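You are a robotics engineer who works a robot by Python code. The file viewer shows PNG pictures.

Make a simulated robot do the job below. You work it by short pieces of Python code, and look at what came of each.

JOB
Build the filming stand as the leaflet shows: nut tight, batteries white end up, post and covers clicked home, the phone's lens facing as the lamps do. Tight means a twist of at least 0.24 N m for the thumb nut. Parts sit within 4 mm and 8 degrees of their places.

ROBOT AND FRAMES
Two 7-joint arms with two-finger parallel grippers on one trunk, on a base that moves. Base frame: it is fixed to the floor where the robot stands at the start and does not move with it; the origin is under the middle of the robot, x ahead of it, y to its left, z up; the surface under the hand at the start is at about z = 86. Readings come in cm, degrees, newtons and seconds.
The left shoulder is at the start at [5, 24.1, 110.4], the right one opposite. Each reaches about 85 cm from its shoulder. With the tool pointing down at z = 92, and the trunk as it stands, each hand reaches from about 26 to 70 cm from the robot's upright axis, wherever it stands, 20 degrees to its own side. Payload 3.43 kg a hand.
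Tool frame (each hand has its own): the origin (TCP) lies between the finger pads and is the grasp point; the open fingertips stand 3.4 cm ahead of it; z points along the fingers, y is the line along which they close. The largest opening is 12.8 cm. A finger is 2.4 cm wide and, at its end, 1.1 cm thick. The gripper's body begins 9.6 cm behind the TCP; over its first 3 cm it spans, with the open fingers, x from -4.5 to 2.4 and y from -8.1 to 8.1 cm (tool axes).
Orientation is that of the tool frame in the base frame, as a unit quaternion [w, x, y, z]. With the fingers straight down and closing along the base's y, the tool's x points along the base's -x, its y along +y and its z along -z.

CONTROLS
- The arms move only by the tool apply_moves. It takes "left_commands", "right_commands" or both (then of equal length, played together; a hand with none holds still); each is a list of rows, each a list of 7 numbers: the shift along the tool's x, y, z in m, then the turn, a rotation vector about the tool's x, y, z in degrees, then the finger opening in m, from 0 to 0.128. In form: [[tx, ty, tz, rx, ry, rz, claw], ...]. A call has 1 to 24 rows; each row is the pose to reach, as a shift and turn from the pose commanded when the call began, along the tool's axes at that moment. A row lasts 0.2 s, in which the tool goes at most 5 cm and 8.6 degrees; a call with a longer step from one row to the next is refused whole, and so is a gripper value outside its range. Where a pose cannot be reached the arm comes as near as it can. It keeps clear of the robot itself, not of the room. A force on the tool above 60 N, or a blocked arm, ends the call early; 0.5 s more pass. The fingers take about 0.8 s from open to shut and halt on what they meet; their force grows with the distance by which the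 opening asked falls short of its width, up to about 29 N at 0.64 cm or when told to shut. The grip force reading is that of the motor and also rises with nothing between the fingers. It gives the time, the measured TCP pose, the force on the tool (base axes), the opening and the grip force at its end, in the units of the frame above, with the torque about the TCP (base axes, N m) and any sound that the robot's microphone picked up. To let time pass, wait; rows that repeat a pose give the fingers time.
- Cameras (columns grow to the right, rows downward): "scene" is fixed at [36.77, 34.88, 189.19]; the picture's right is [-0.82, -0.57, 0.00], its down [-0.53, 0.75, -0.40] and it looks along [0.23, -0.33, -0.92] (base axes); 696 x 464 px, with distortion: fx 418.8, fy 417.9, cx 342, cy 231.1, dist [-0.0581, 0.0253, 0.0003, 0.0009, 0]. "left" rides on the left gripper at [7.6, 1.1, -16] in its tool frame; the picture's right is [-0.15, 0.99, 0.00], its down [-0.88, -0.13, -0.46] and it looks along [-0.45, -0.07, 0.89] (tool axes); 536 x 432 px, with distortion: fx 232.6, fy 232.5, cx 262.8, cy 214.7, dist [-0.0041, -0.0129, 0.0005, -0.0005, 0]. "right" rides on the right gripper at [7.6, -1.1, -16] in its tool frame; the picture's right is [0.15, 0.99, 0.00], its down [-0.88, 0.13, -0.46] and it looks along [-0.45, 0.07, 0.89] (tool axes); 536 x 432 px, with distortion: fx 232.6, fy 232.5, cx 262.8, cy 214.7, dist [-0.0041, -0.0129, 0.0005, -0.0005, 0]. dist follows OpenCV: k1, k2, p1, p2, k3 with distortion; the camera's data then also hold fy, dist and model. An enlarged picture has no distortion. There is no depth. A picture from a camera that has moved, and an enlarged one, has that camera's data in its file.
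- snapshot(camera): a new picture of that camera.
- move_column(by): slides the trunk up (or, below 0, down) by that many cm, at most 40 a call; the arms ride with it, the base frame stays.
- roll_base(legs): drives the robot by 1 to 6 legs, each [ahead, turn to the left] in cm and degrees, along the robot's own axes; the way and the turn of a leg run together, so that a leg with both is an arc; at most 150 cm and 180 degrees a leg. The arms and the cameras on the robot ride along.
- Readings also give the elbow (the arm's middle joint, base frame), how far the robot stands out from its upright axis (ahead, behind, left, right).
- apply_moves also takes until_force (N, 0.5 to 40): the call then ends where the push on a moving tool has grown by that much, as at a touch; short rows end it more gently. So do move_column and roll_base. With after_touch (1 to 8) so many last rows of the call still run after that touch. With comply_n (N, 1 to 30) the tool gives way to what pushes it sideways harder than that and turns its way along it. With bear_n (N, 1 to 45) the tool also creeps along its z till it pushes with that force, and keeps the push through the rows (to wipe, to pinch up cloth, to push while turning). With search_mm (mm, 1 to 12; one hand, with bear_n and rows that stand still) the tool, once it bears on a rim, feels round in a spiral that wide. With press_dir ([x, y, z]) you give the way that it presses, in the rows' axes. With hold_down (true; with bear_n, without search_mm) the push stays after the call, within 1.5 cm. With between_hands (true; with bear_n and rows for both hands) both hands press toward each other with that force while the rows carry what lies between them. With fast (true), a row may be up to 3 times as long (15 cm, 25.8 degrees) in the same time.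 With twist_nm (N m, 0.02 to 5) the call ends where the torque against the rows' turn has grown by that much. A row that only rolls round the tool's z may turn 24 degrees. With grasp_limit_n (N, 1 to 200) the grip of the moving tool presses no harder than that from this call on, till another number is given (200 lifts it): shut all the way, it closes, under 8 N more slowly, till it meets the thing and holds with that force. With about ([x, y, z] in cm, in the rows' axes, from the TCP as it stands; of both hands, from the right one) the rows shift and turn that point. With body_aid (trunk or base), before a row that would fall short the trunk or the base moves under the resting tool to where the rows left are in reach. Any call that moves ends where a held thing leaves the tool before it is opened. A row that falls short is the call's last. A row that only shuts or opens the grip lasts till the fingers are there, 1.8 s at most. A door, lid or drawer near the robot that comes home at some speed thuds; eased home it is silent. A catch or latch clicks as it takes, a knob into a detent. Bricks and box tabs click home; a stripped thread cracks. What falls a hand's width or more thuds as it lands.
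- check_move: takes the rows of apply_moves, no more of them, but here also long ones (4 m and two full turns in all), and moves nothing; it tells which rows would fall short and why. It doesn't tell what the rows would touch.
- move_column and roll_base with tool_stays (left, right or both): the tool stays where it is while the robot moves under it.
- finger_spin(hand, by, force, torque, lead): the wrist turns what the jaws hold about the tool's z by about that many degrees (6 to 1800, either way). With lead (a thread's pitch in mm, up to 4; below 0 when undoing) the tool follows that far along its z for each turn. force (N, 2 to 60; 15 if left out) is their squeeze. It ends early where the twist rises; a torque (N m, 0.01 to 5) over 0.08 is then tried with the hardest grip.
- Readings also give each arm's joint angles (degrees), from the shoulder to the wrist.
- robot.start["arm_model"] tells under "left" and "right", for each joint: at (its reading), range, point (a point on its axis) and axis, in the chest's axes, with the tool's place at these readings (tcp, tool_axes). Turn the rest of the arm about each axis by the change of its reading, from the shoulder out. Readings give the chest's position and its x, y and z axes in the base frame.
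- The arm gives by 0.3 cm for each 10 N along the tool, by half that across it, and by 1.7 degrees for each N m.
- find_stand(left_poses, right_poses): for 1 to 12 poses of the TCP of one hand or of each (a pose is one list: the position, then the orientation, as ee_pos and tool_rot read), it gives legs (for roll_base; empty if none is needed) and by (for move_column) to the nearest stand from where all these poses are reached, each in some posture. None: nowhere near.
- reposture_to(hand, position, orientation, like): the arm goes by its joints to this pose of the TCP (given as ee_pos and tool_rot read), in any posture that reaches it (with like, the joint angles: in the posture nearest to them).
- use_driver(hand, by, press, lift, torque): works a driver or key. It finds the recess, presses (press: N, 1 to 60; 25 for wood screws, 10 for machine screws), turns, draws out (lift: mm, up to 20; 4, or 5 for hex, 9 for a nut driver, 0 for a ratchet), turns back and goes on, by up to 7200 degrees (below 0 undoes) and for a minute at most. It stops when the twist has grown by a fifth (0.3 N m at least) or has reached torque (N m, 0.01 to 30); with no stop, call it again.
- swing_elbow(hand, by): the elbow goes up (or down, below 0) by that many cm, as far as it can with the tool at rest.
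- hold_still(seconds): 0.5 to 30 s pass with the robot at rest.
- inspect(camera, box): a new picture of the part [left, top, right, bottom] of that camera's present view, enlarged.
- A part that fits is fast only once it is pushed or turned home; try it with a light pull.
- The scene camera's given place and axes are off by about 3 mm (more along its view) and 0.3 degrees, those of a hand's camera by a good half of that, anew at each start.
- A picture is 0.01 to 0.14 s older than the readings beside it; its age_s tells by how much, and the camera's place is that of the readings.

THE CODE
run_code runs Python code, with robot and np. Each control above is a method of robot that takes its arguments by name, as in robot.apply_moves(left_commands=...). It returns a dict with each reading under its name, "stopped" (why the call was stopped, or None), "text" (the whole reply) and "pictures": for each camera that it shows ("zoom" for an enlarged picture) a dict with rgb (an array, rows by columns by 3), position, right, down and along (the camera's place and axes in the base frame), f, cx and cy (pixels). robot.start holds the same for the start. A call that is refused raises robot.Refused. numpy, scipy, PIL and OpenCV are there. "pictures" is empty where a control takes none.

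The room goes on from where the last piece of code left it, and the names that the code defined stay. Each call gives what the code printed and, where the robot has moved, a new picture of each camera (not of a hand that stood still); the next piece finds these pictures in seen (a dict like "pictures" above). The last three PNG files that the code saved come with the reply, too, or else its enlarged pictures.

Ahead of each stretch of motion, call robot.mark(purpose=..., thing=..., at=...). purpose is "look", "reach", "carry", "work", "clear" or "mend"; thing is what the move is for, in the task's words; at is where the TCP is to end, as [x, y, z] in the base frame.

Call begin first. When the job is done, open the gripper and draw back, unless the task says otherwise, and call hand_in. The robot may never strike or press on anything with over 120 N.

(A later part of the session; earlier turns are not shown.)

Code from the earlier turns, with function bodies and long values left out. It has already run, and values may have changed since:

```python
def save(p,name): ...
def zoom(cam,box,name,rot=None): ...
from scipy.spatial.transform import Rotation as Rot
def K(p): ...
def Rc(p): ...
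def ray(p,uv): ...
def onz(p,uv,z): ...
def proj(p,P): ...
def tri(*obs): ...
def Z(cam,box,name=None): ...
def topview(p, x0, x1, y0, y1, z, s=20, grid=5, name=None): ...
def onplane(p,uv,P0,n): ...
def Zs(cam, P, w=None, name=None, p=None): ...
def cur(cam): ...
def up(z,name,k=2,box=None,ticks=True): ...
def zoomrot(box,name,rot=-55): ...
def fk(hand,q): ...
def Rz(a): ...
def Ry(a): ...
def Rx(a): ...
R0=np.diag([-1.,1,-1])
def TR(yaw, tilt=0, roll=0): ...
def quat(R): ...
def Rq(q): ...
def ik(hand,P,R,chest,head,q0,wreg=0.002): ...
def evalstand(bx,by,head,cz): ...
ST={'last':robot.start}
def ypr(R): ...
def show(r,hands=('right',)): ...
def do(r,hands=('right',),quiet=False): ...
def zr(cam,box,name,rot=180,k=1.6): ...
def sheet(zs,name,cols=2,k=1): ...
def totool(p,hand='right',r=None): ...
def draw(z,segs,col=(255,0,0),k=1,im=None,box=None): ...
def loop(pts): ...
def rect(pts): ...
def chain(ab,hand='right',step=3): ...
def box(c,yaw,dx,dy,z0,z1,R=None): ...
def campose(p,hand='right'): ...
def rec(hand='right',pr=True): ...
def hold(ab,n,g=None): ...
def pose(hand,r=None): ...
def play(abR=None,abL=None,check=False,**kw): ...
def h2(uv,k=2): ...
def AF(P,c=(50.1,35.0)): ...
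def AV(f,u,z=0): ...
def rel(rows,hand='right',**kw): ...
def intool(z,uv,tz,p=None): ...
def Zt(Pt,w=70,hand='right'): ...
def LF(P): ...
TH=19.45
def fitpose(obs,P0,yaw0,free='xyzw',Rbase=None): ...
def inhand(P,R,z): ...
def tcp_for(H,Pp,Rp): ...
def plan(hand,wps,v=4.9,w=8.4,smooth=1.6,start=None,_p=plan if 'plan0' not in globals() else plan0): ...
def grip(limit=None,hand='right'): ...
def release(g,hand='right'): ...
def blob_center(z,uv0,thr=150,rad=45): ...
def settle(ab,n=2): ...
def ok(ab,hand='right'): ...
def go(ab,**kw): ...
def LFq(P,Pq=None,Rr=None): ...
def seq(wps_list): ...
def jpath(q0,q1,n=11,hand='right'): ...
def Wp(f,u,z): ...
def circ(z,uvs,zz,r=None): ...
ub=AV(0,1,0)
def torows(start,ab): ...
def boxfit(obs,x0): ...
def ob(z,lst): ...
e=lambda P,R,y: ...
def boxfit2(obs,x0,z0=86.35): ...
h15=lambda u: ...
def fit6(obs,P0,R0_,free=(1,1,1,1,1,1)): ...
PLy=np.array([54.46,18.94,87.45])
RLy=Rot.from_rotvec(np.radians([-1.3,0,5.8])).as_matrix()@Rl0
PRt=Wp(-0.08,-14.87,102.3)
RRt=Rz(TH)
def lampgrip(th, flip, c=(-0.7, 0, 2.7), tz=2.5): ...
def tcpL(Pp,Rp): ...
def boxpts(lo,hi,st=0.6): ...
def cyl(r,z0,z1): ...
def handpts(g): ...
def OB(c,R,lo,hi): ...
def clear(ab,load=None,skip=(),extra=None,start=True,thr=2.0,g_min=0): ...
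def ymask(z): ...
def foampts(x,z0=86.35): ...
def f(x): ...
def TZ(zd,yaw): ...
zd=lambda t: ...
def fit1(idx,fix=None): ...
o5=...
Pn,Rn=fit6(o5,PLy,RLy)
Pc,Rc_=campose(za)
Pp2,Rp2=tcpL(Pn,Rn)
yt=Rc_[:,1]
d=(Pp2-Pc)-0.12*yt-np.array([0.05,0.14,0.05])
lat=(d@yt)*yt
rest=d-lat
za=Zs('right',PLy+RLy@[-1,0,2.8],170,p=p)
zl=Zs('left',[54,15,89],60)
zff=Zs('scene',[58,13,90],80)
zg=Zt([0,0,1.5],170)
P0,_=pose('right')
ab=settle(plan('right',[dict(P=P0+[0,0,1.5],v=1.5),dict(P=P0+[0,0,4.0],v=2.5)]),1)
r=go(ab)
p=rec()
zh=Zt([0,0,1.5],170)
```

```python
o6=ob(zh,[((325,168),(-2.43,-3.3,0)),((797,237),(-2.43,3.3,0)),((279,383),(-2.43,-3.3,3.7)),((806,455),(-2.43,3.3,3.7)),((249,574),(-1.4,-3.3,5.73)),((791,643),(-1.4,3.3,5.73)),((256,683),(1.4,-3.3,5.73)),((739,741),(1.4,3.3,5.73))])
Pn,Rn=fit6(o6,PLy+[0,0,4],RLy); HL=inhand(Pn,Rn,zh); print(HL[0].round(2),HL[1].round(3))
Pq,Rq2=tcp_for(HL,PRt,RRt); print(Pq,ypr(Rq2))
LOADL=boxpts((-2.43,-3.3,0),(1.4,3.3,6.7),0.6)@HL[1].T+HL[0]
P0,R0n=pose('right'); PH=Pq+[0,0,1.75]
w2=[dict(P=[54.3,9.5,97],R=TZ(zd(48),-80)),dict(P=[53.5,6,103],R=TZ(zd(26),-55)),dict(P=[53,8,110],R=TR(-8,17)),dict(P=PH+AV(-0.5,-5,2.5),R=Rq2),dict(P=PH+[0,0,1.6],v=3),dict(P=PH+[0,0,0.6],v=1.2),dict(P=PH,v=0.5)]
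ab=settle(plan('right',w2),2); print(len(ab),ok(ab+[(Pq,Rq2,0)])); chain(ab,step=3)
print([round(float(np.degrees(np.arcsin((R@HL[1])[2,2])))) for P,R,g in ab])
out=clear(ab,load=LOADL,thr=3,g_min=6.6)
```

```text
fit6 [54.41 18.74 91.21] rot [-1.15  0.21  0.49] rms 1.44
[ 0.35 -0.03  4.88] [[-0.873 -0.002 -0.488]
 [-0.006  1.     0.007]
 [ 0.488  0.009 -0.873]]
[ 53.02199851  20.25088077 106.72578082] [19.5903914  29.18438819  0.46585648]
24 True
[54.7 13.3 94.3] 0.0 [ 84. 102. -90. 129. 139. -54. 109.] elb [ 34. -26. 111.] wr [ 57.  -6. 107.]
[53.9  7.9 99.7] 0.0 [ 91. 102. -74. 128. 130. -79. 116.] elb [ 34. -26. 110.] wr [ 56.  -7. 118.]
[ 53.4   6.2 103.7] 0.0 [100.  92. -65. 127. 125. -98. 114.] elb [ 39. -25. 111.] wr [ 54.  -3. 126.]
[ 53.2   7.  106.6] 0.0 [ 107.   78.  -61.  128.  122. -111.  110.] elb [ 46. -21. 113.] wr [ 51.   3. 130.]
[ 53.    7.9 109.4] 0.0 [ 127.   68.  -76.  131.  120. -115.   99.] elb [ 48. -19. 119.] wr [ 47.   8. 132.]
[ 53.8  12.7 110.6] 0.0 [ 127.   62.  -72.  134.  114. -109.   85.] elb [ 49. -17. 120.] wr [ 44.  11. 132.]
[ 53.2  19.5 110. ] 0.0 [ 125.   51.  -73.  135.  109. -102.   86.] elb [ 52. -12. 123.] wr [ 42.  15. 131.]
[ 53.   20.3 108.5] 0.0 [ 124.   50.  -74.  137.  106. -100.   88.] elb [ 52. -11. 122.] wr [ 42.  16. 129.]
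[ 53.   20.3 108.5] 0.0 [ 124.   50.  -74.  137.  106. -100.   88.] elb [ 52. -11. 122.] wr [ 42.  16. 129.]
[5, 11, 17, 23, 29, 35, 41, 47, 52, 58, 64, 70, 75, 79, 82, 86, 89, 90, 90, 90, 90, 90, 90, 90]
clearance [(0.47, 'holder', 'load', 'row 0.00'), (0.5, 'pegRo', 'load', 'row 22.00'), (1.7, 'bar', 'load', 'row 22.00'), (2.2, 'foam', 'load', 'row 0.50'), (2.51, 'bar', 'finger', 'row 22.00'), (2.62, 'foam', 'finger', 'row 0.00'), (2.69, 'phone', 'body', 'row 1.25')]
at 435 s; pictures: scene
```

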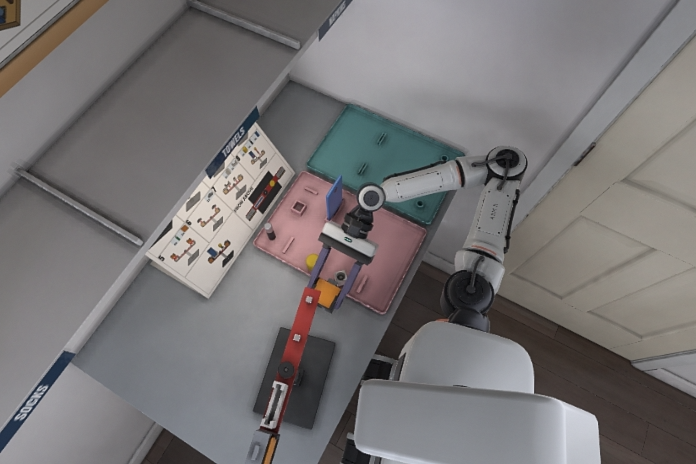

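```python
w2=[dict(P=P0+[0,-0.6,2.0],v=2.5),dict(P=[54.3,9.0,98.5],R=TZ(zd(48),-78)),dict(P=[53.5,6,103],R=TZ([0.13,0.45,-0.88],-52)),dict(P=[53.5,8.5,109],R=TR(-6,23)),dict(P=PH+AV(-0.3,-4.5,2.5),R=Rq2),dict(P=PH+[0,0,1.6],v=3),dict(P=PH+[0,0,0.6],v=1.2),dict(P=PH,v=0.5)]
ab=settle(plan('right',w2),2); print(len(ab),ok(ab+[(Pq,Rq2,0)])); chain(ab,step=4)
out=clear(ab,load=LOADL,thr=3,g_min=6.6)
assert all(o[0]>1.3 or o[1] in('pegRo','holder') for o in out)
robot.mark(purpose='mend',thing='lamp',at=Pq.tolist())
r=go(ab)
p=rec()
zB=Zt([0,1,3.5],190); up(zB,'a.png')
zl=Zs('left',Wp(-0.5,-12,105),60); up(zl,'b.png')
```

```text
25 True
[54.9 14.2 94.2] 0.0 [ 83. 101. -91. 128. 141. -52. 107.] elb [ 35. -26. 110.] wr [ 57.  -6. 107.]
[ 54.    7.8 100.3] 0.0 [ 91. 105. -72. 130. 130. -77. 114.] elb [ 33. -26. 110.] wr [ 54.  -7. 119.]
[ 53.5   6.4 103.9] 0.0 [100.  95. -61. 135. 121. -94. 110.] elb [ 38. -25. 111.] wr [ 50.  -2. 126.]
[ 53.5   7.7 107.2] 0.0 [ 110.   74.  -59.  135.  116. -112.  106.] elb [ 47. -20. 115.] wr [ 47.   6. 130.]
[ 53.9  12.5 110.1] 0.0 [ 115.   59.  -59.  136.  111. -115.   90.] elb [ 51. -15. 118.] wr [ 44.  11. 131.]
[ 53.   20.3 109.2] 0.0 [ 113.   47.  -62.  136.  105. -109.   90.] elb [ 55.  -9. 120.] wr [ 42.  16. 130.]
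[ 53.   20.3 108.5] 0.0 [ 113.   47.  -62.  137.  104. -108.   90.] elb [ 55.  -9. 120.] wr [ 42.  16. 129.]
[ 53.   20.3 108.5] 0.0 [ 113.   47.  -62.  137.  104. -108.   90.] elb [ 55.  -9. 120.] wr [ 42.  16. 129.]
clearance [(0.47, 'holder', 'load', 'row 0.00'), (0.5, 'pegRo', 'load', 'row 23.00'), (1.7, 'bar', 'load', 'row 23.00'), (2.19, 'foam', 'load', 'row 1.25'), (2.51, 'bar', 'finger', 'row 23.00'), (2.62, 'foam', 'finger', 'row 0.00'), (2.77, 'phone', 'body', 'row 1.75')]
right t 440.8 P [ 53.34  20.32 108.62] ypr [19.51 29.25  0.51] F [-0.5, -1.0, -1.5] M [-0.04, 0.01, 0.03] gap 6.55 gf 23.2 q [124.9, 50.4, -75.6, 136.5, 106.3, -99.1, 87.2] elb [52.03, -11.59, 122.68]
TEXT ["right joints allow a turn about the tool's z of: [90.0, -260.0]", 'stops so far: 1, the hardest at 74 N']
camTCP [ 53.47  20.18 108.64] [19.54 29.39  0.66]
at 441 s; pictures: scene, right, a.png, b.png
```

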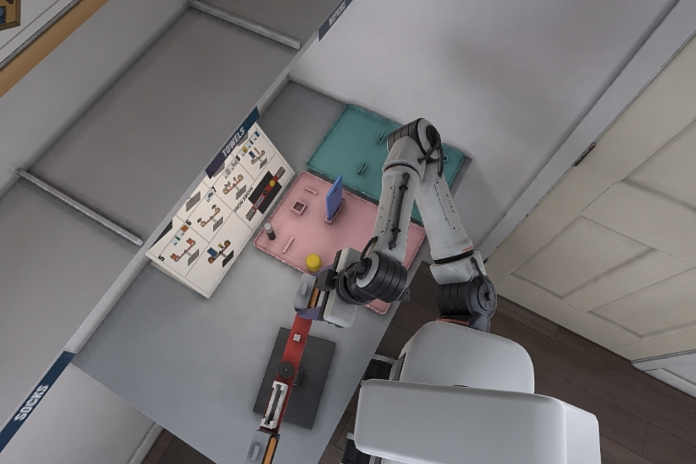

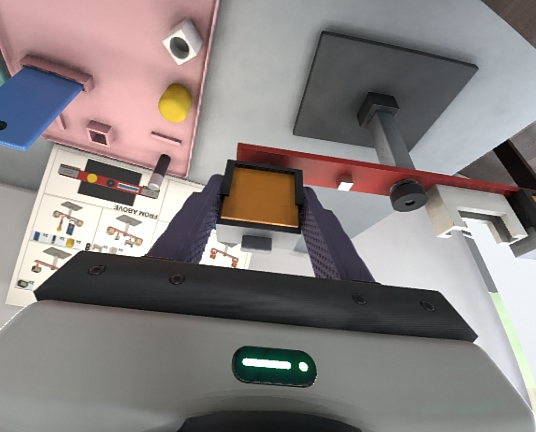

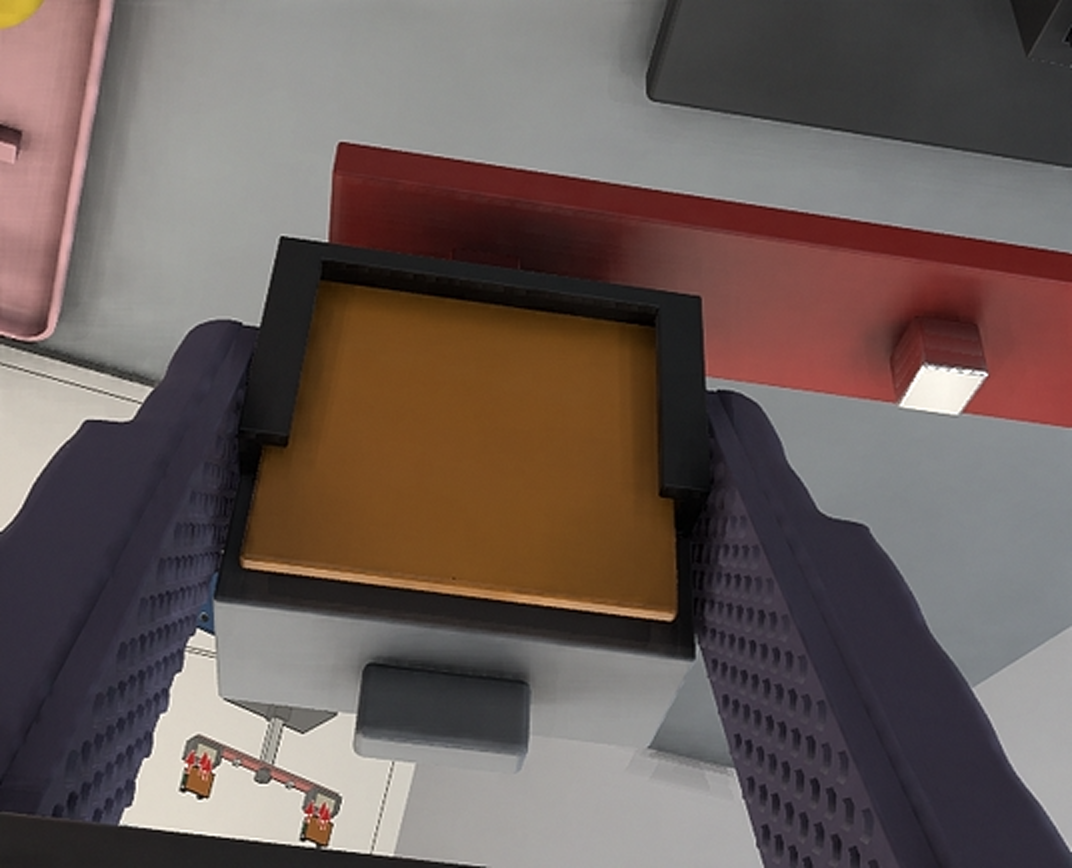

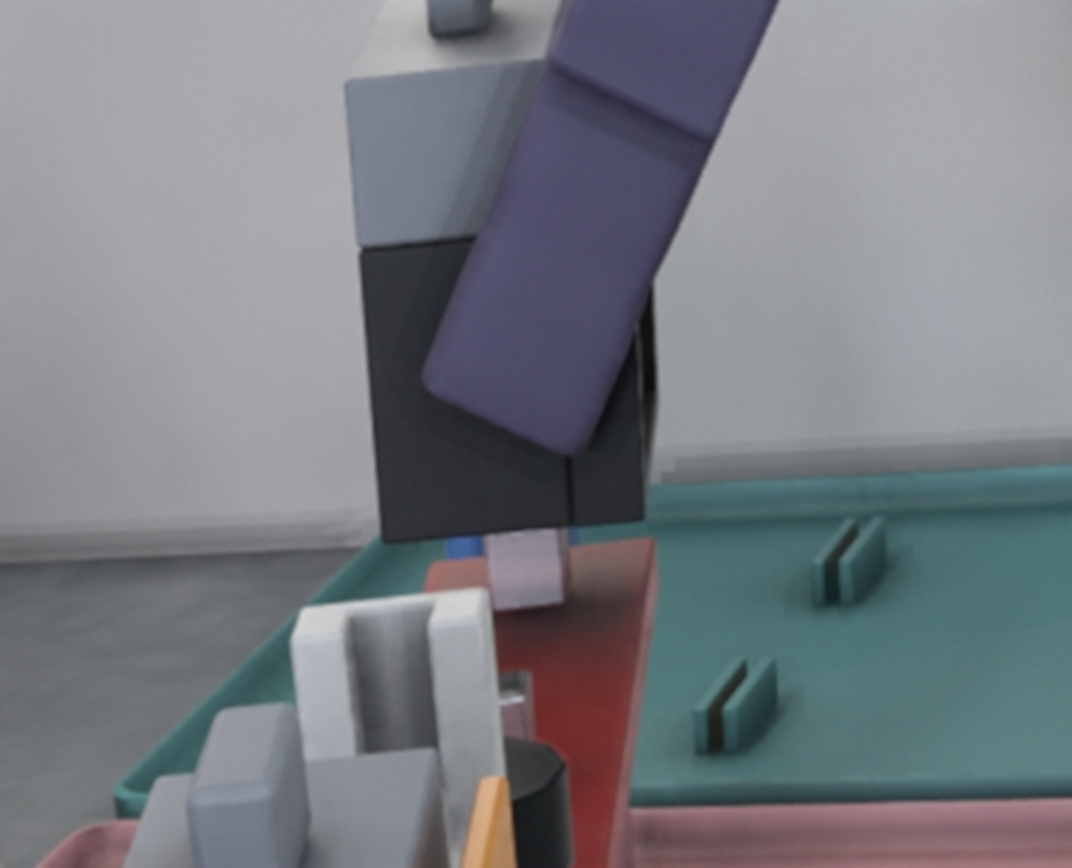

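```python
o7=ob(zB,[((280,236),(-2.43,-3.3,0)),((701,297),(-2.43,3.3,0)),((239,430),(-2.43,-3.3,3.7)),((709,493),(-2.43,3.3,3.7)),((214,602),(-1.4,-3.3,5.73)),((696,660),(-1.4,3.3,5.73)),((219,697),(1.4,-3.3,5.73)),((650,749),(1.4,3.3,5.73))])
Pn,Rn=fit6(o7,PRt+[0,0,1.8],RRt); print('lamp',AF(Pn)); HL2=inhand(Pn,Rn,zB); print(HL2[0],HL[0])
uf=AV(1,0,0)
barm=ob(zB,[((333,169),(-1.8,-18.2,0)),((340,141),(-1.8,-18.2,-0.6)),((922,361),(-0.6,-7.2,1.2)),((989,372),(-0.6,-6,1.2)),((960,416),(0.6,-6,1.2)),((897,404),(0.6,-7.2,1.2))])
Pb,Rb=fitpose(barm,Wp(0,0,102.3),TH,'xyzw'); print('bar',AF(Pb),'peg',AF(Pb+Rb@[0,-14.8,0]))
print('peg base',[AF(onz(zB,h2(u),Pb[2])) for u in [(453,246),(520,256)]],'bar front',[AF(onz(zB,h2(u),Pb[2])) for u in [(333,169),(1070,281)]],'back',[AF(onz(zB,h2(u),Pb[2])) for u in [(710,376),(1070,428)]])
un=Wp(0,-11.55,0)
print('left lamp',[AF(onplane(zl,h2(u),un,ub)) for u in [(383,543),(570,526),(644,519),(345,82),(360,249)]])
un=Wp(0,-14.25,0)
print('left peg',[AF(onplane(zl,h2(u),un,ub)) for u in [(494,610),(563,604),(488,540),(557,535)]])
z2=Zs('right',Wp(-1.5,-14.8,103),60,p=ST['pic_right']); up(z2,'a.png')
```

```text
fit6 [ 55.44  20.9  104.21] rot [-0.09  0.08 -0.01] rms 1.5
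lamp [  0.34 -15.07 104.21]
[ 0.35007163 -0.03978651  4.89376833] [ 0.34564974 -0.03433198  4.87613221]
fit [ 51.16  35.72 101.11] yaw 18.22 p 0.00 r 0.00 rms px 0.93
bar [  1.24   0.32 101.11] peg [  0.92 -14.47 101.11]
peg base [array([  0.46, -15.61, 101.11]), array([  0.47, -14.38, 101.11])] bar front [array([ -0.9 , -17.85, 101.11]), array([ -0.84,  -4.57, 101.11])] back [array([  2.92, -10.12, 101.11]), array([  2.98,  -2.53, 101.11])]
left lamp [array([  1.78, -11.55, 103.91]), array([ -0.94, -11.55, 103.86]), array([ -2.01, -11.55, 103.84]), array([  1.67, -11.55, 109.86]), array([  1.69, -11.55, 107.79])]
left peg [array([  0.51, -14.25, 102.07]), array([ -0.55, -14.25, 102.05]), array([  0.51, -14.25, 103.08]), array([ -0.54, -14.25, 103.05])]
at 441 s; pictures: a.png
```

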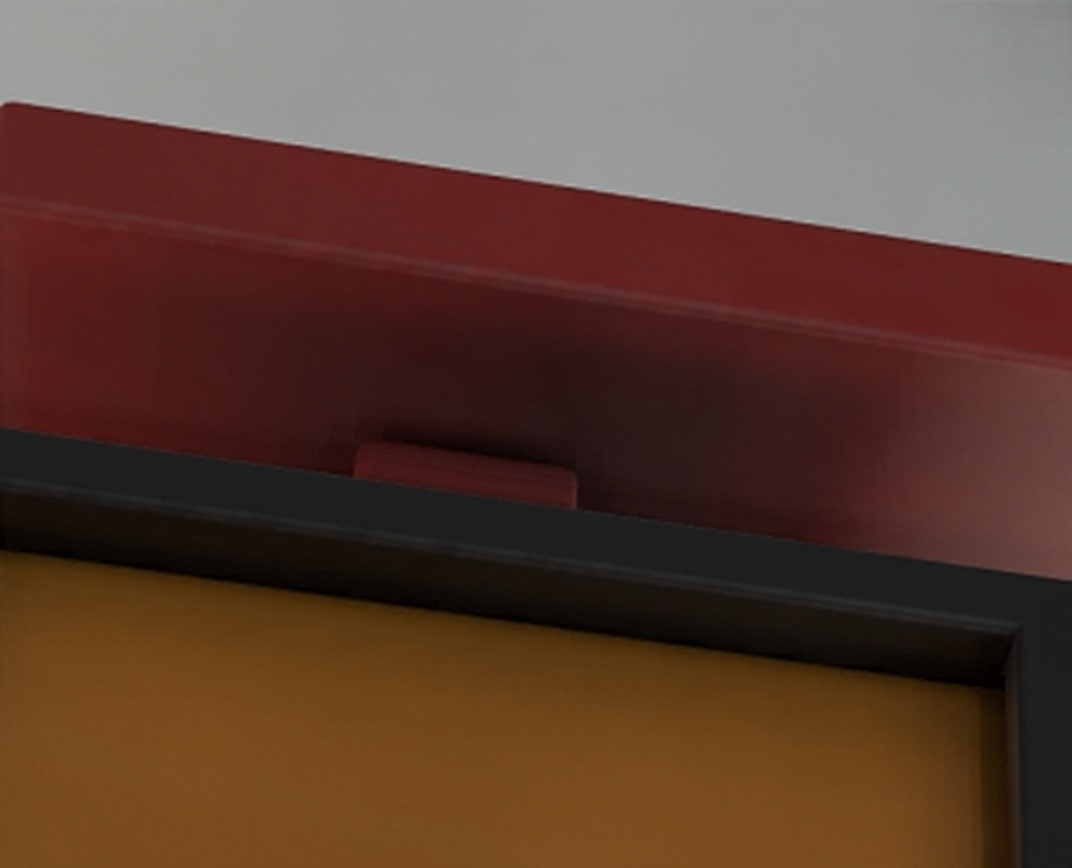

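```python
print('peg base',[AF(onz(z2,h2(u),102.3)) for u in [(359,440),(578,468)]],'bar front',[AF(onz(z2,h2(u),102.3)) for u in [(0,200),(1070,365)]])
def about(d,rv,piv,n=4,g=0,**kw):
    P,R=pose('right'); dR=Rot.from_rotvec(np.radians(rv)).as_matrix(); P1=piv+dR@(P-piv)+d
    return play([(P1,dR@R,g)]*n,**kw)
pb=np.mean([AF(onz(z2,h2(u),102.3)) for u in [(359,440),(578,468)]],0); du=pb[1]-AF(Pn)[1]; print(du)
Pm,Rm=pose('right')
r=about(AV(-0.3,du*0.7,-0.3),1.2*ub,Pm+Rm@HL2[0],until_force=3)
p=rec()
z2=Zs('right',Wp(-2,-14.8,103),130,p=p); up(z2,'a.png')
zl=Zs('left',Wp(-0.5,-12,105),60); up(zl,'b.png')
```

```text
peg base [array([ -0.61, -15.68, 102.3 ]), array([ -0.63, -14.5 , 102.3 ])] bar front [array([ -1.87, -17.66, 102.3 ]), array([ -1.83, -12.12, 102.3 ])]
-0.019999999999999574
right t 441.8 P [ 53.19  20.14 108.3 ] ypr [19.63 28.23  0.29] F [0.0, 0.6, -1.6] M [0.02, 0.03, 0.04] gap 6.55 gf 23.0 q [124.7, 50.4, -75.8, 136.3, 106.9, -99.3, 87.1] elb [52.0, -11.38, 122.66]
TEXT ["right joints allow a turn about the tool's z of: [90.0, -260.0]", 'stops so far: 1, the hardest at 74 N']
camTCP [ 53.15  20.11 108.43] [19.65 28.35  0.33]
at 442 s; pictures: scene, a.png, b.png
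```

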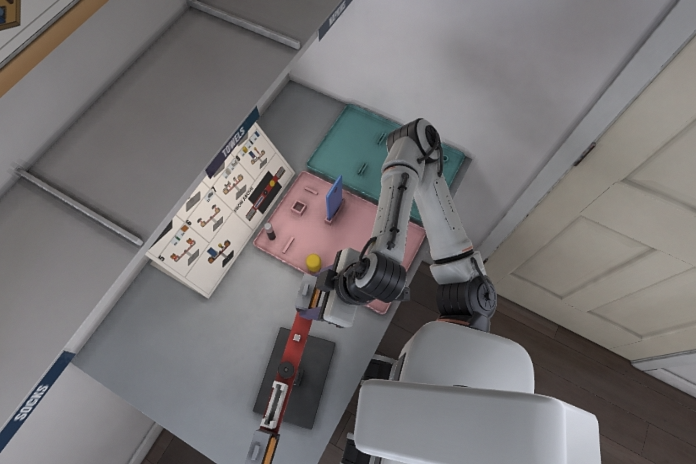

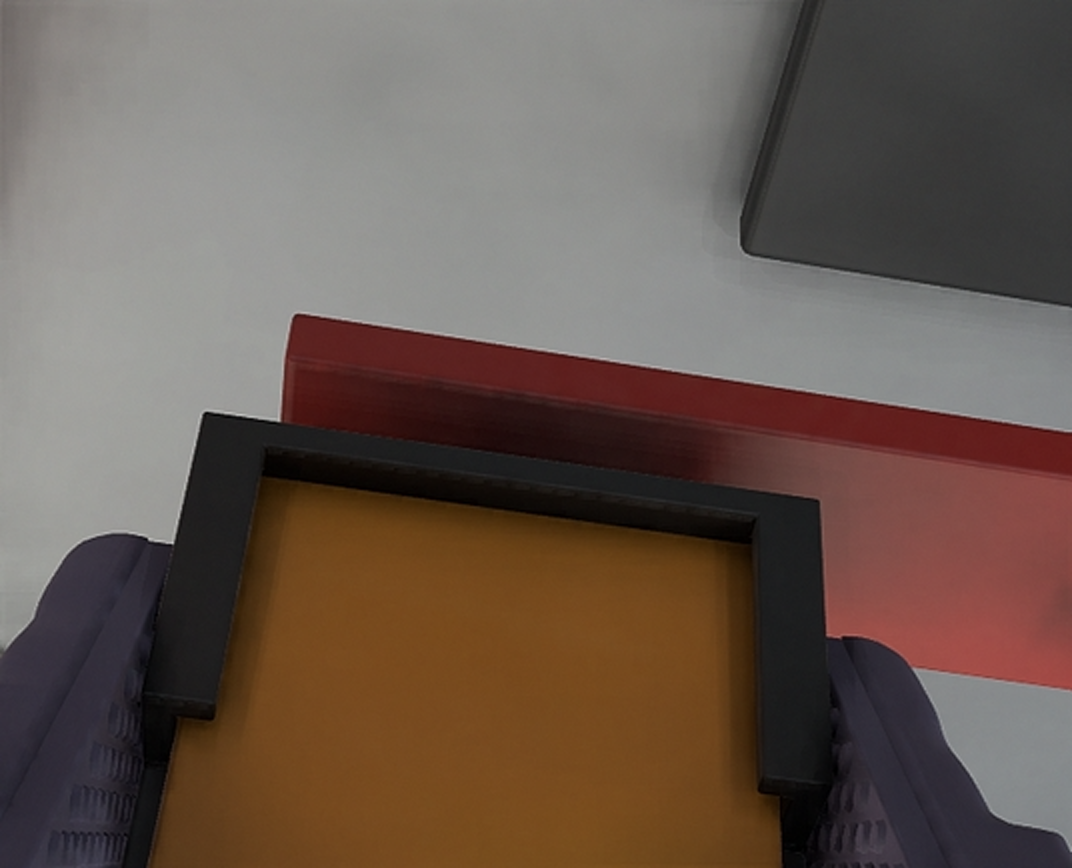

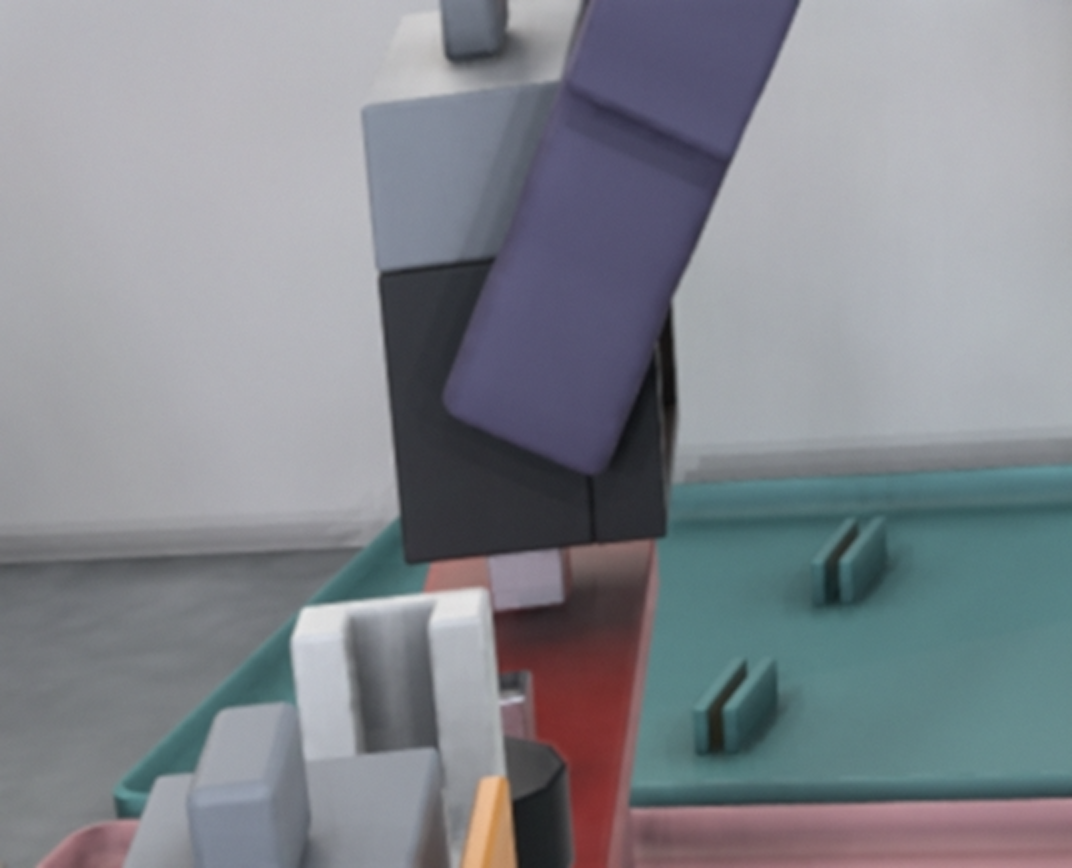

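```python
un=Wp(0,-11.55,0)
print('left lamp',[AF(onplane(zl,h2(u),un,ub)) for u in [(406,564),(593,544),(667,537),(362,106),(379,272)]])
pe=AF(onz(zB,h2((333,169)),102.3)); pe2=AF(onz(zB,h2((339,141)),101.7)); print('end before',pe,pe2,'peg',pb)
Pc,Rc_=campose(z2); lb=AF(Pc+Rc_@HL2[0]); print('lamp',lb,ypr(Rc_@HL2[1]@R0).round(2))
for zz in (102.2,102.3,102.4): print('end now',AF(onz(z2,h2((286,356)),zz)),AF(onz(z2,h2((293,313)),zz-0.6)),AF(onz(z2,h2((1070,478)),zz)))
print('front corners',[AF(onz(z2,h2(u),lb[2])) for u in [(203,411),(819,500)]],'before',[AF(onz(zB,h2(u),104.21)) for u in [(280,236),(701,297)]])
```

```text
left lamp [array([  1.49, -11.55, 103.58]), array([ -1.25, -11.55, 103.57]), array([ -2.32, -11.55, 103.55]), array([  1.47, -11.55, 109.53]), array([  1.46, -11.55, 107.46])]
end before [ -1.93 -17.75 102.3 ] [ -2.   -17.73 101.7 ] peg [ -0.62 -15.09 102.3 ]
lamp [ -0.06 -15.06 103.96] [19.4  -1.14 -0.34]
end now [ -1.87 -17.64 102.2 ] [ -1.98 -17.65 101.6 ] [ -1.8  -8.6 102.2]
end now [ -1.96 -17.63 102.3 ] [ -2.06 -17.64 101.7 ] [ -1.89  -8.64 102.3 ]
end now [ -2.05 -17.63 102.4 ] [ -2.15 -17.63 101.8 ] [ -1.98  -8.69 102.4 ]
front corners [array([ -2.52, -18.31, 103.96]), array([ -2.55, -11.82, 103.96])] before [array([ -2.17, -18.32, 104.21]), array([ -2.17, -11.85, 104.21])]
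at 442 s; pictures: none, as the robot has not moved
```

```python
d=AV(-0.11,0.06,-0.2)
r=rel([(d,0)]*4,until_force=3)
p=rec()
z2=Zs('right',Wp(-2,-14.8,103),130,p=p); up(z2,'a.png')
zl=Zs('left',Wp(-0.5,-12,105),60); up(zl,'b.png')
```

```text
right t 442.8 P [ 53.12  20.17 108.25] ypr [19.63 28.23  0.29] F [-1.3, 1.0, -1.3] M [0.0, 0.04, 0.03] gap 6.55 gf 23.1 q [124.6, 50.2, -75.9, 136.5, 106.8, -99.2, 87.4] elb [52.23, -11.61, 122.57]
TEXT ["right joints allow a turn about the tool's z of: [90.0, -260.0]", 'stops so far: 1, the hardest at 74 N']
camTCP [ 53.14  20.13 108.22] [19.62 28.38  0.32]
at 443 s; pictures: scene, a.png, b.png
```

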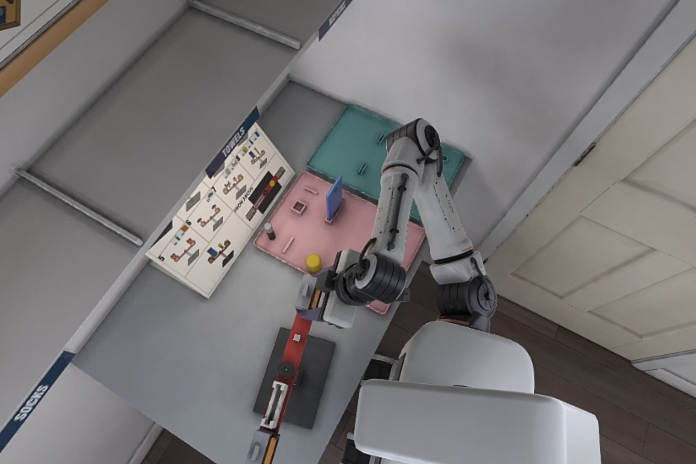

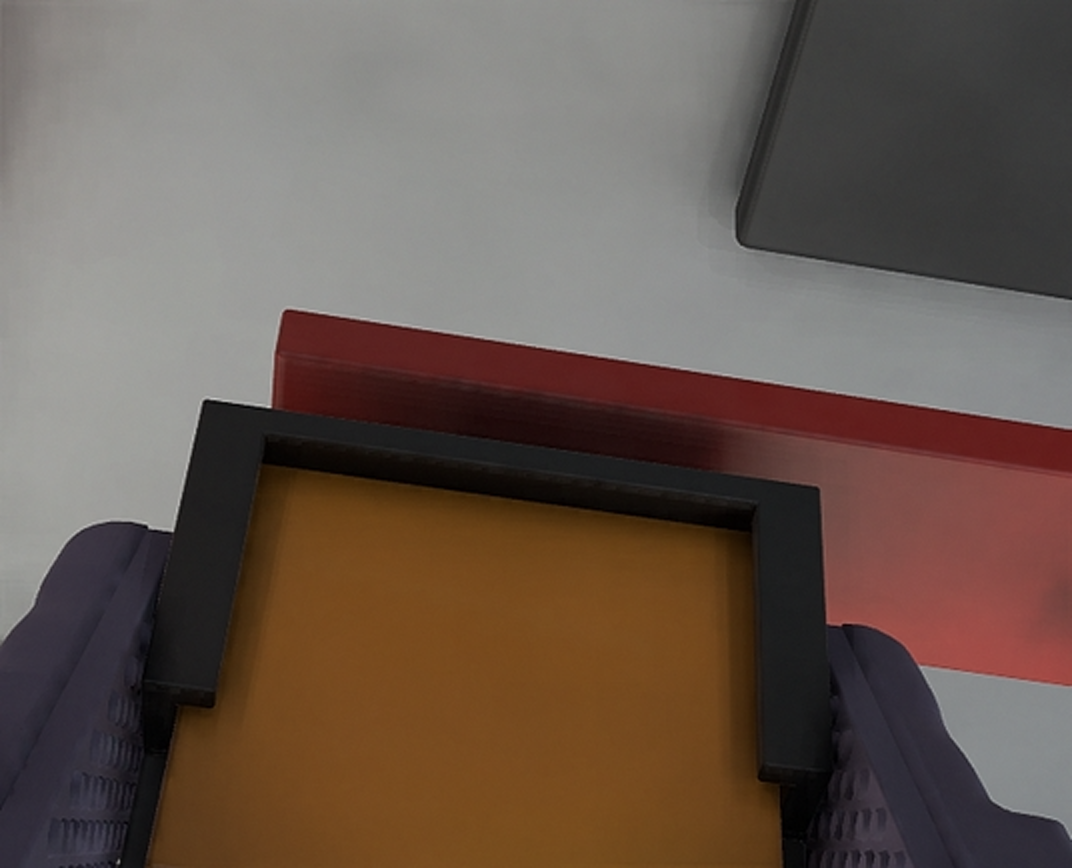

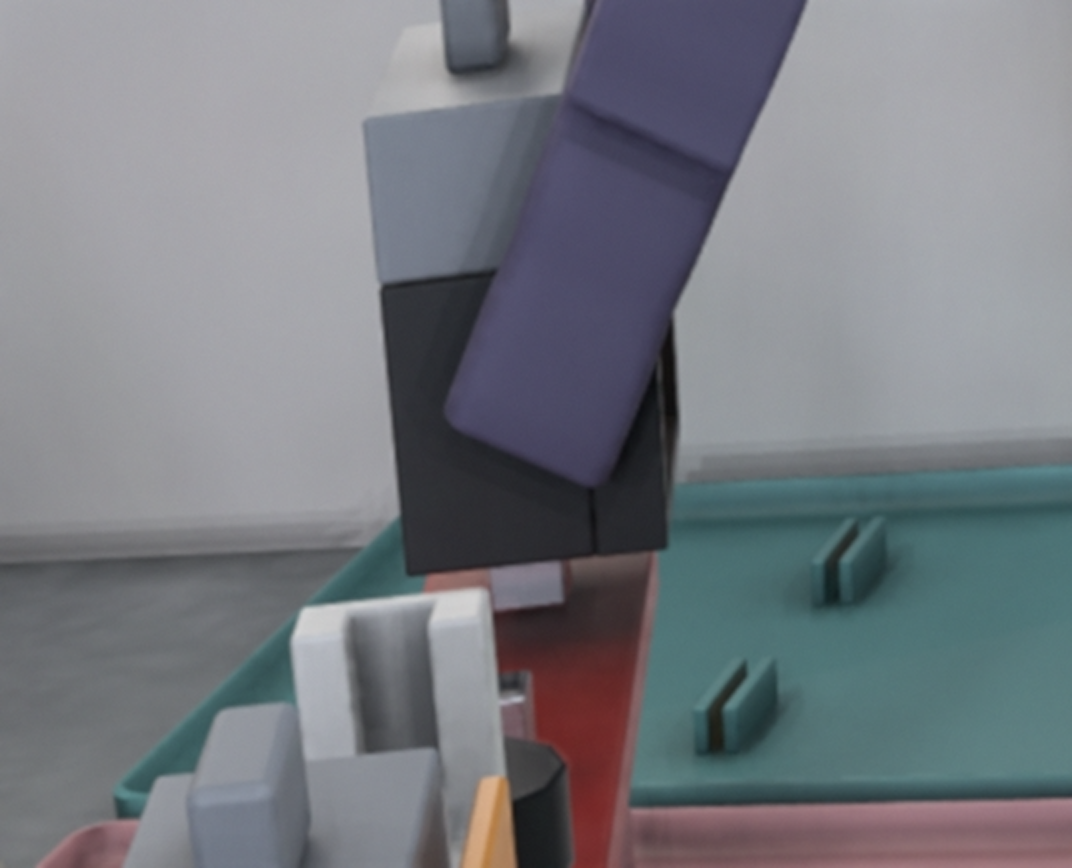

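```python
d=AV(-0.13,-0.01,0)
r=rel([(d+[0,0,-k],0) for k in (0.0,0.03,0.15,0.35,0.6,0.85,1.1,1.3,1.45,1.58)],until_force=5)
p=rec()
z2=Zs('right',Wp(-2,-14.8,103),130,p=p); up(z2,'a.png')
zl=Zs('left',Wp(-0.5,-12,105),60); up(zl,'b.png')
```

```text
right t 444.6 P [ 52.88  20.11 107.96] ypr [19.48 28.56  0.03] F [1.4, -1.2, -1.1] M [-0.08, -0.04, -0.08] gap 6.55 gf 23.3 q [124.5, 49.9, -75.9, 137.5, 106.4, -99.2, 88.7] elb [52.28, -11.18, 122.56]
STOPPED stopped in row 6 (right hand): the force on the tool changed by as much as was asked; the commanded pose now lies on the row's line, as far along as the tool got
TEXT ["right joints allow a turn about the tool's z of: [90.0, -260.0]", 'stops so far: 1, the hardest at 74 N', "stopped in row 6 (right hand): the force on the tool changed by as much as was asked; the commanded pose now lies on the row's line, as far along as the tool got"]
camTCP [ 53.    20.17 107.91] [19.61 28.8  -0.03]
at 445 s; pictures: scene, right, a.png, b.png
```

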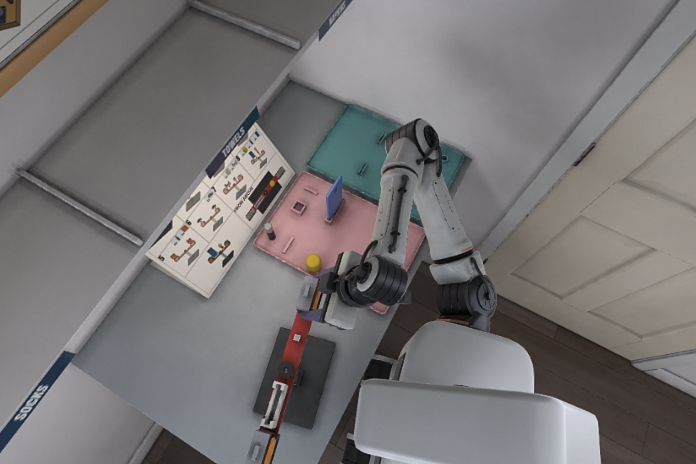

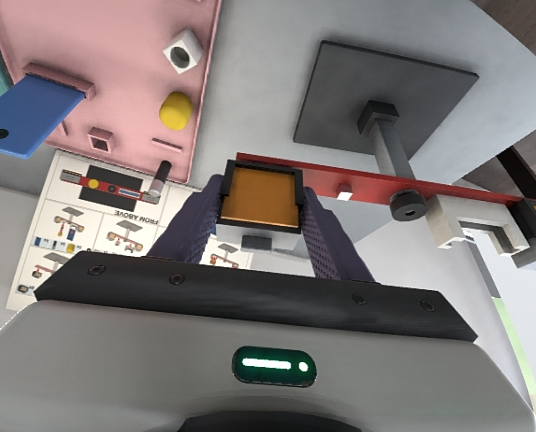

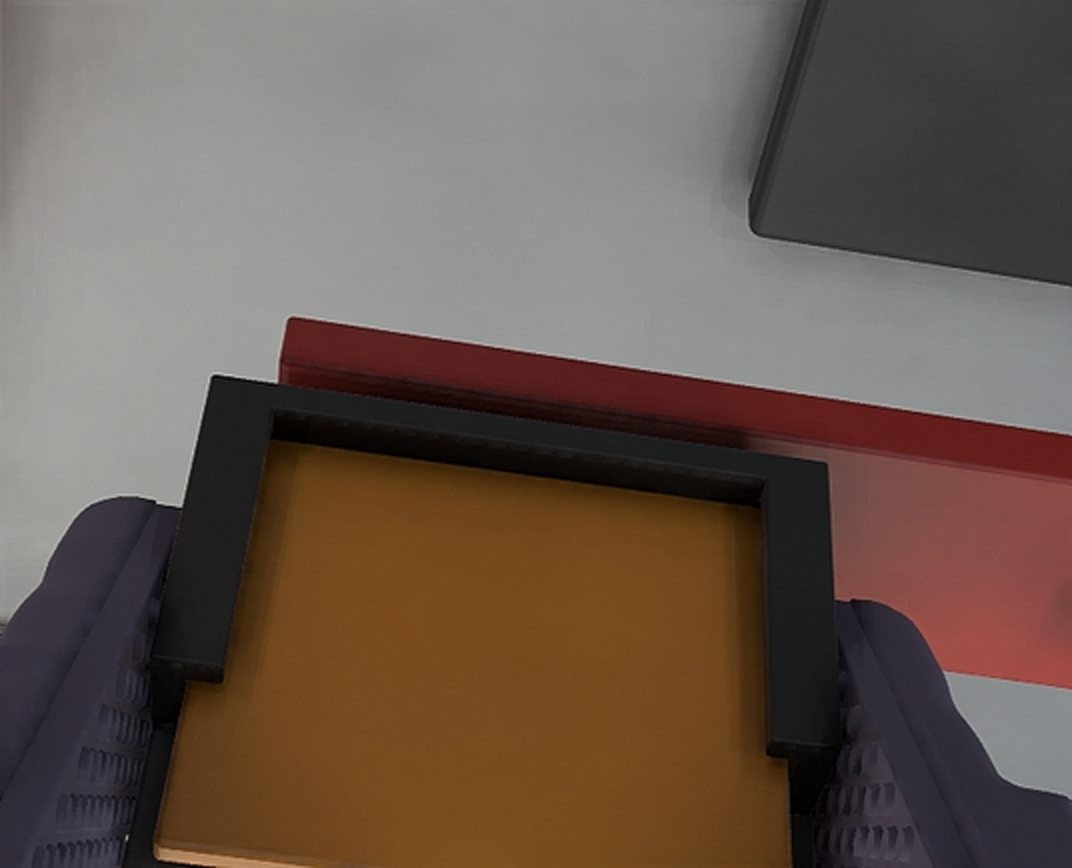

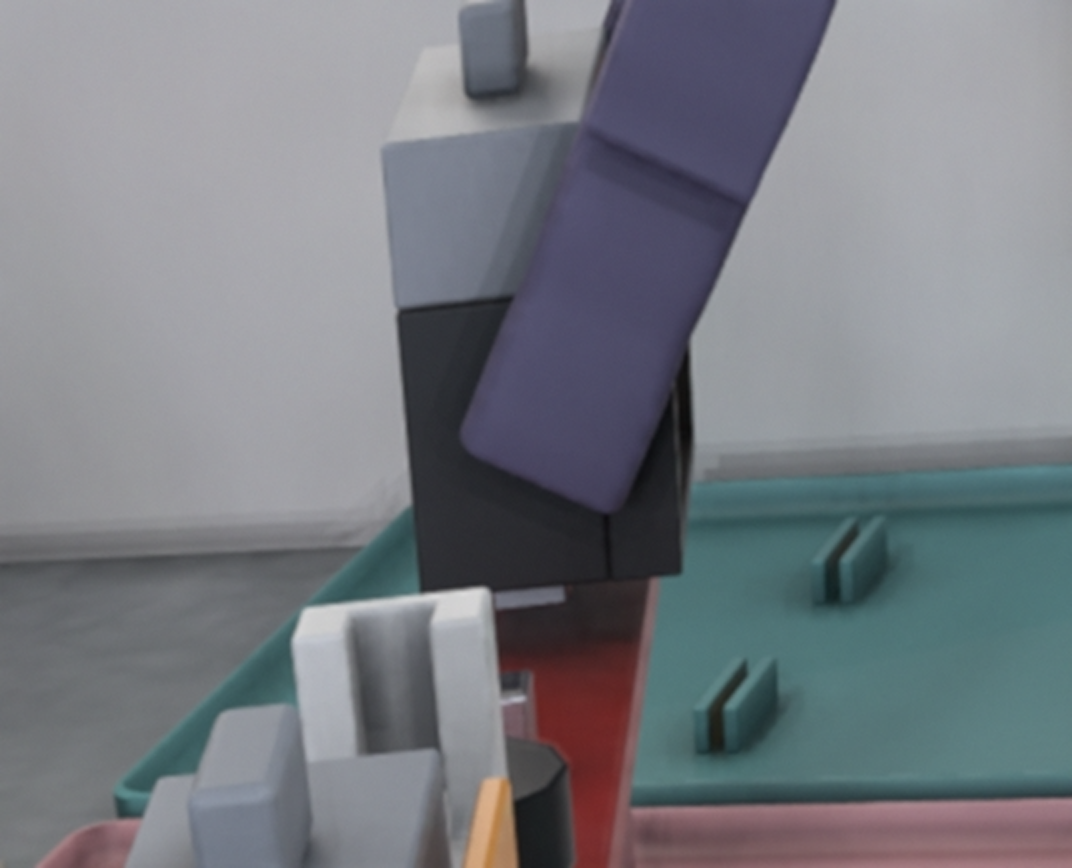

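```python
d=AV(0.06,-0.08,0)
r=rel([(d+[0,0,-k],0) for k in (0.0,0.15,0.35,0.55,0.75,0.92,1.06,1.18,1.28)],until_force=6)
p=rec()
z2=Zs('right',Wp(-2,-14.8,103),130,p=p); up(z2,'a.png')
zl=Zs('left',Wp(-0.5,-12,105),60); up(zl,'b.png')
```

```text
right t 447.2 P [ 52.96  20.01 106.87] ypr [19.75 28.49  0.33] F [2.2, 1.0, 0.4] M [0.0, -0.1, -0.03] gap 6.55 gf 23.2 q [123.1, 51.0, -76.3, 139.1, 105.1, -98.1, 88.7] elb [52.31, -11.78, 122.2]
STOPPED stopped in row 9 (right hand): the force on the tool changed by as much as was asked; the commanded pose now lies on the row's line, as far along as the tool got
TEXT ["right joints allow a turn about the tool's z of: [80.0, -260.0]", 'stops so far: 1, the hardest at 74 N', "stopped in row 9 (right hand): the force on the tool changed by as much as was asked; the commanded pose now lies on the row's line, as far along as the tool got"]
camTCP [ 53.02  19.96 106.75] [19.8  28.57  0.34]
at 447 s; pictures: scene, right, a.png, b.png
```

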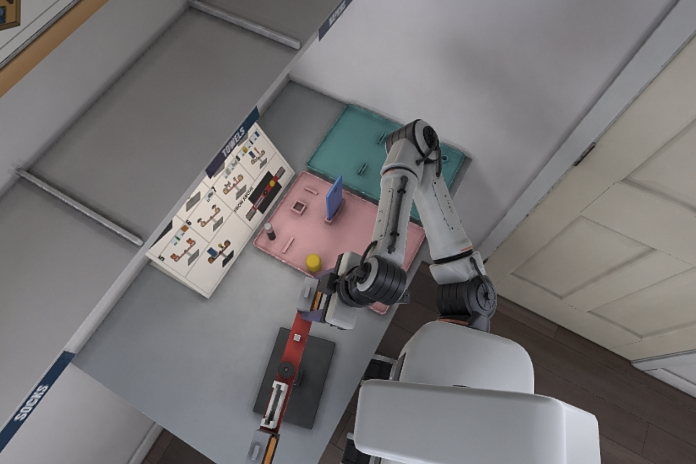

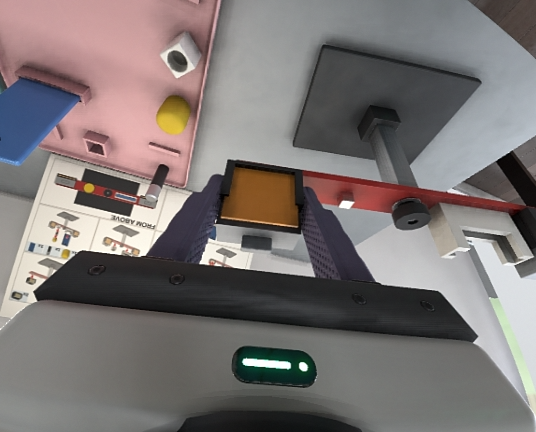

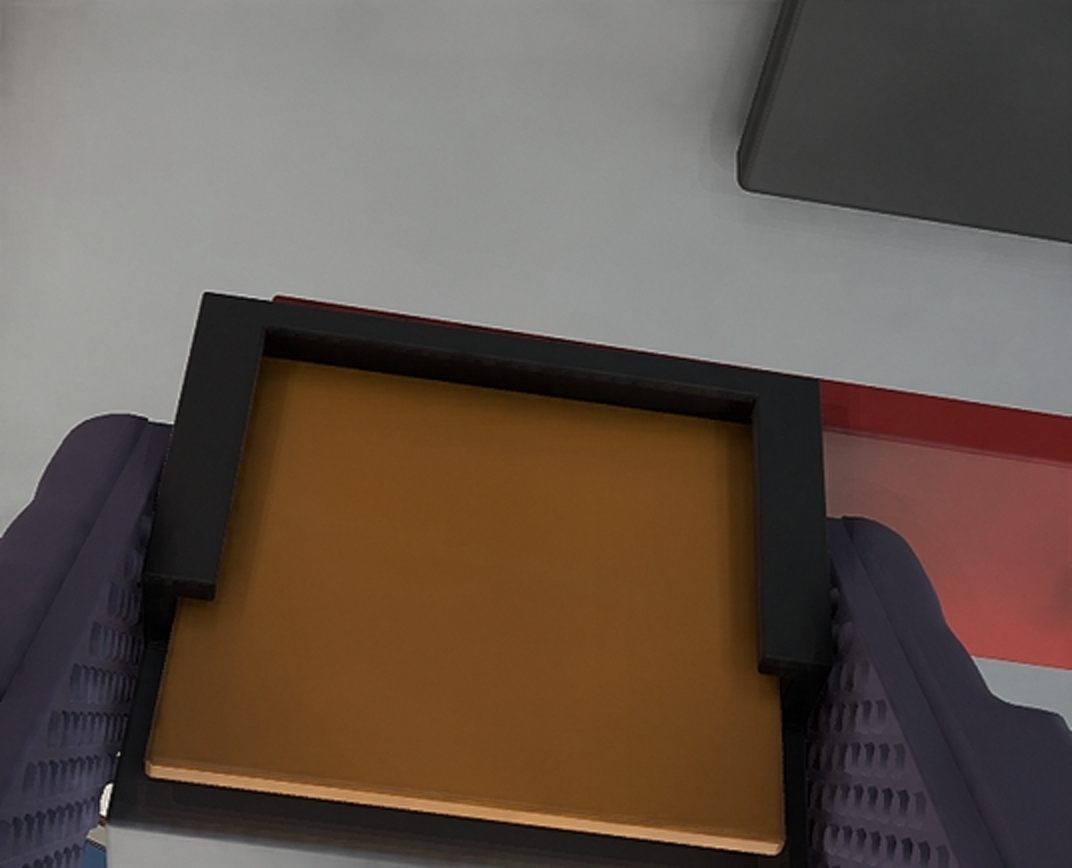

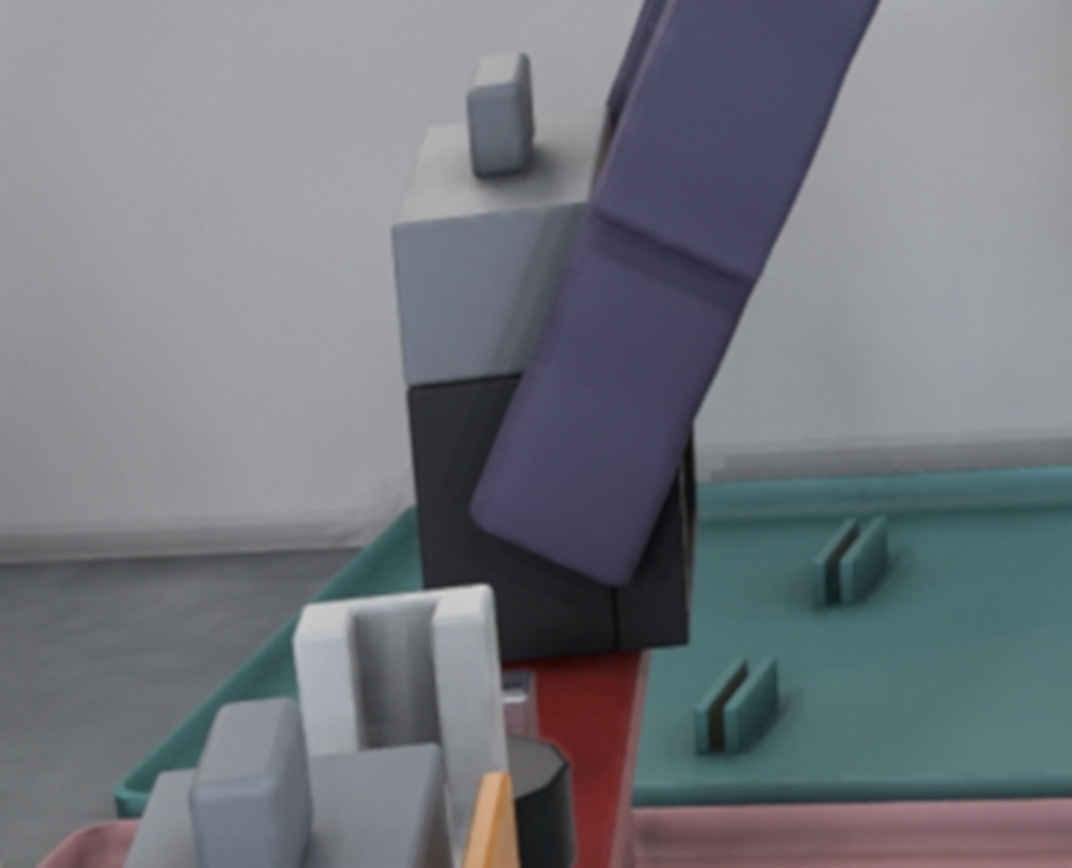

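```python
zh_=Zs('right',[54.75,9.7,88.5],70,p=ST['pic_right']); up(zh_,'a.png')
zmi=Zs('right',[76.5,10,90],70,p=ST['pic_right']); up(zmi,'b.png')
```

```text
at 447 s; pictures: a.png, b.png
```

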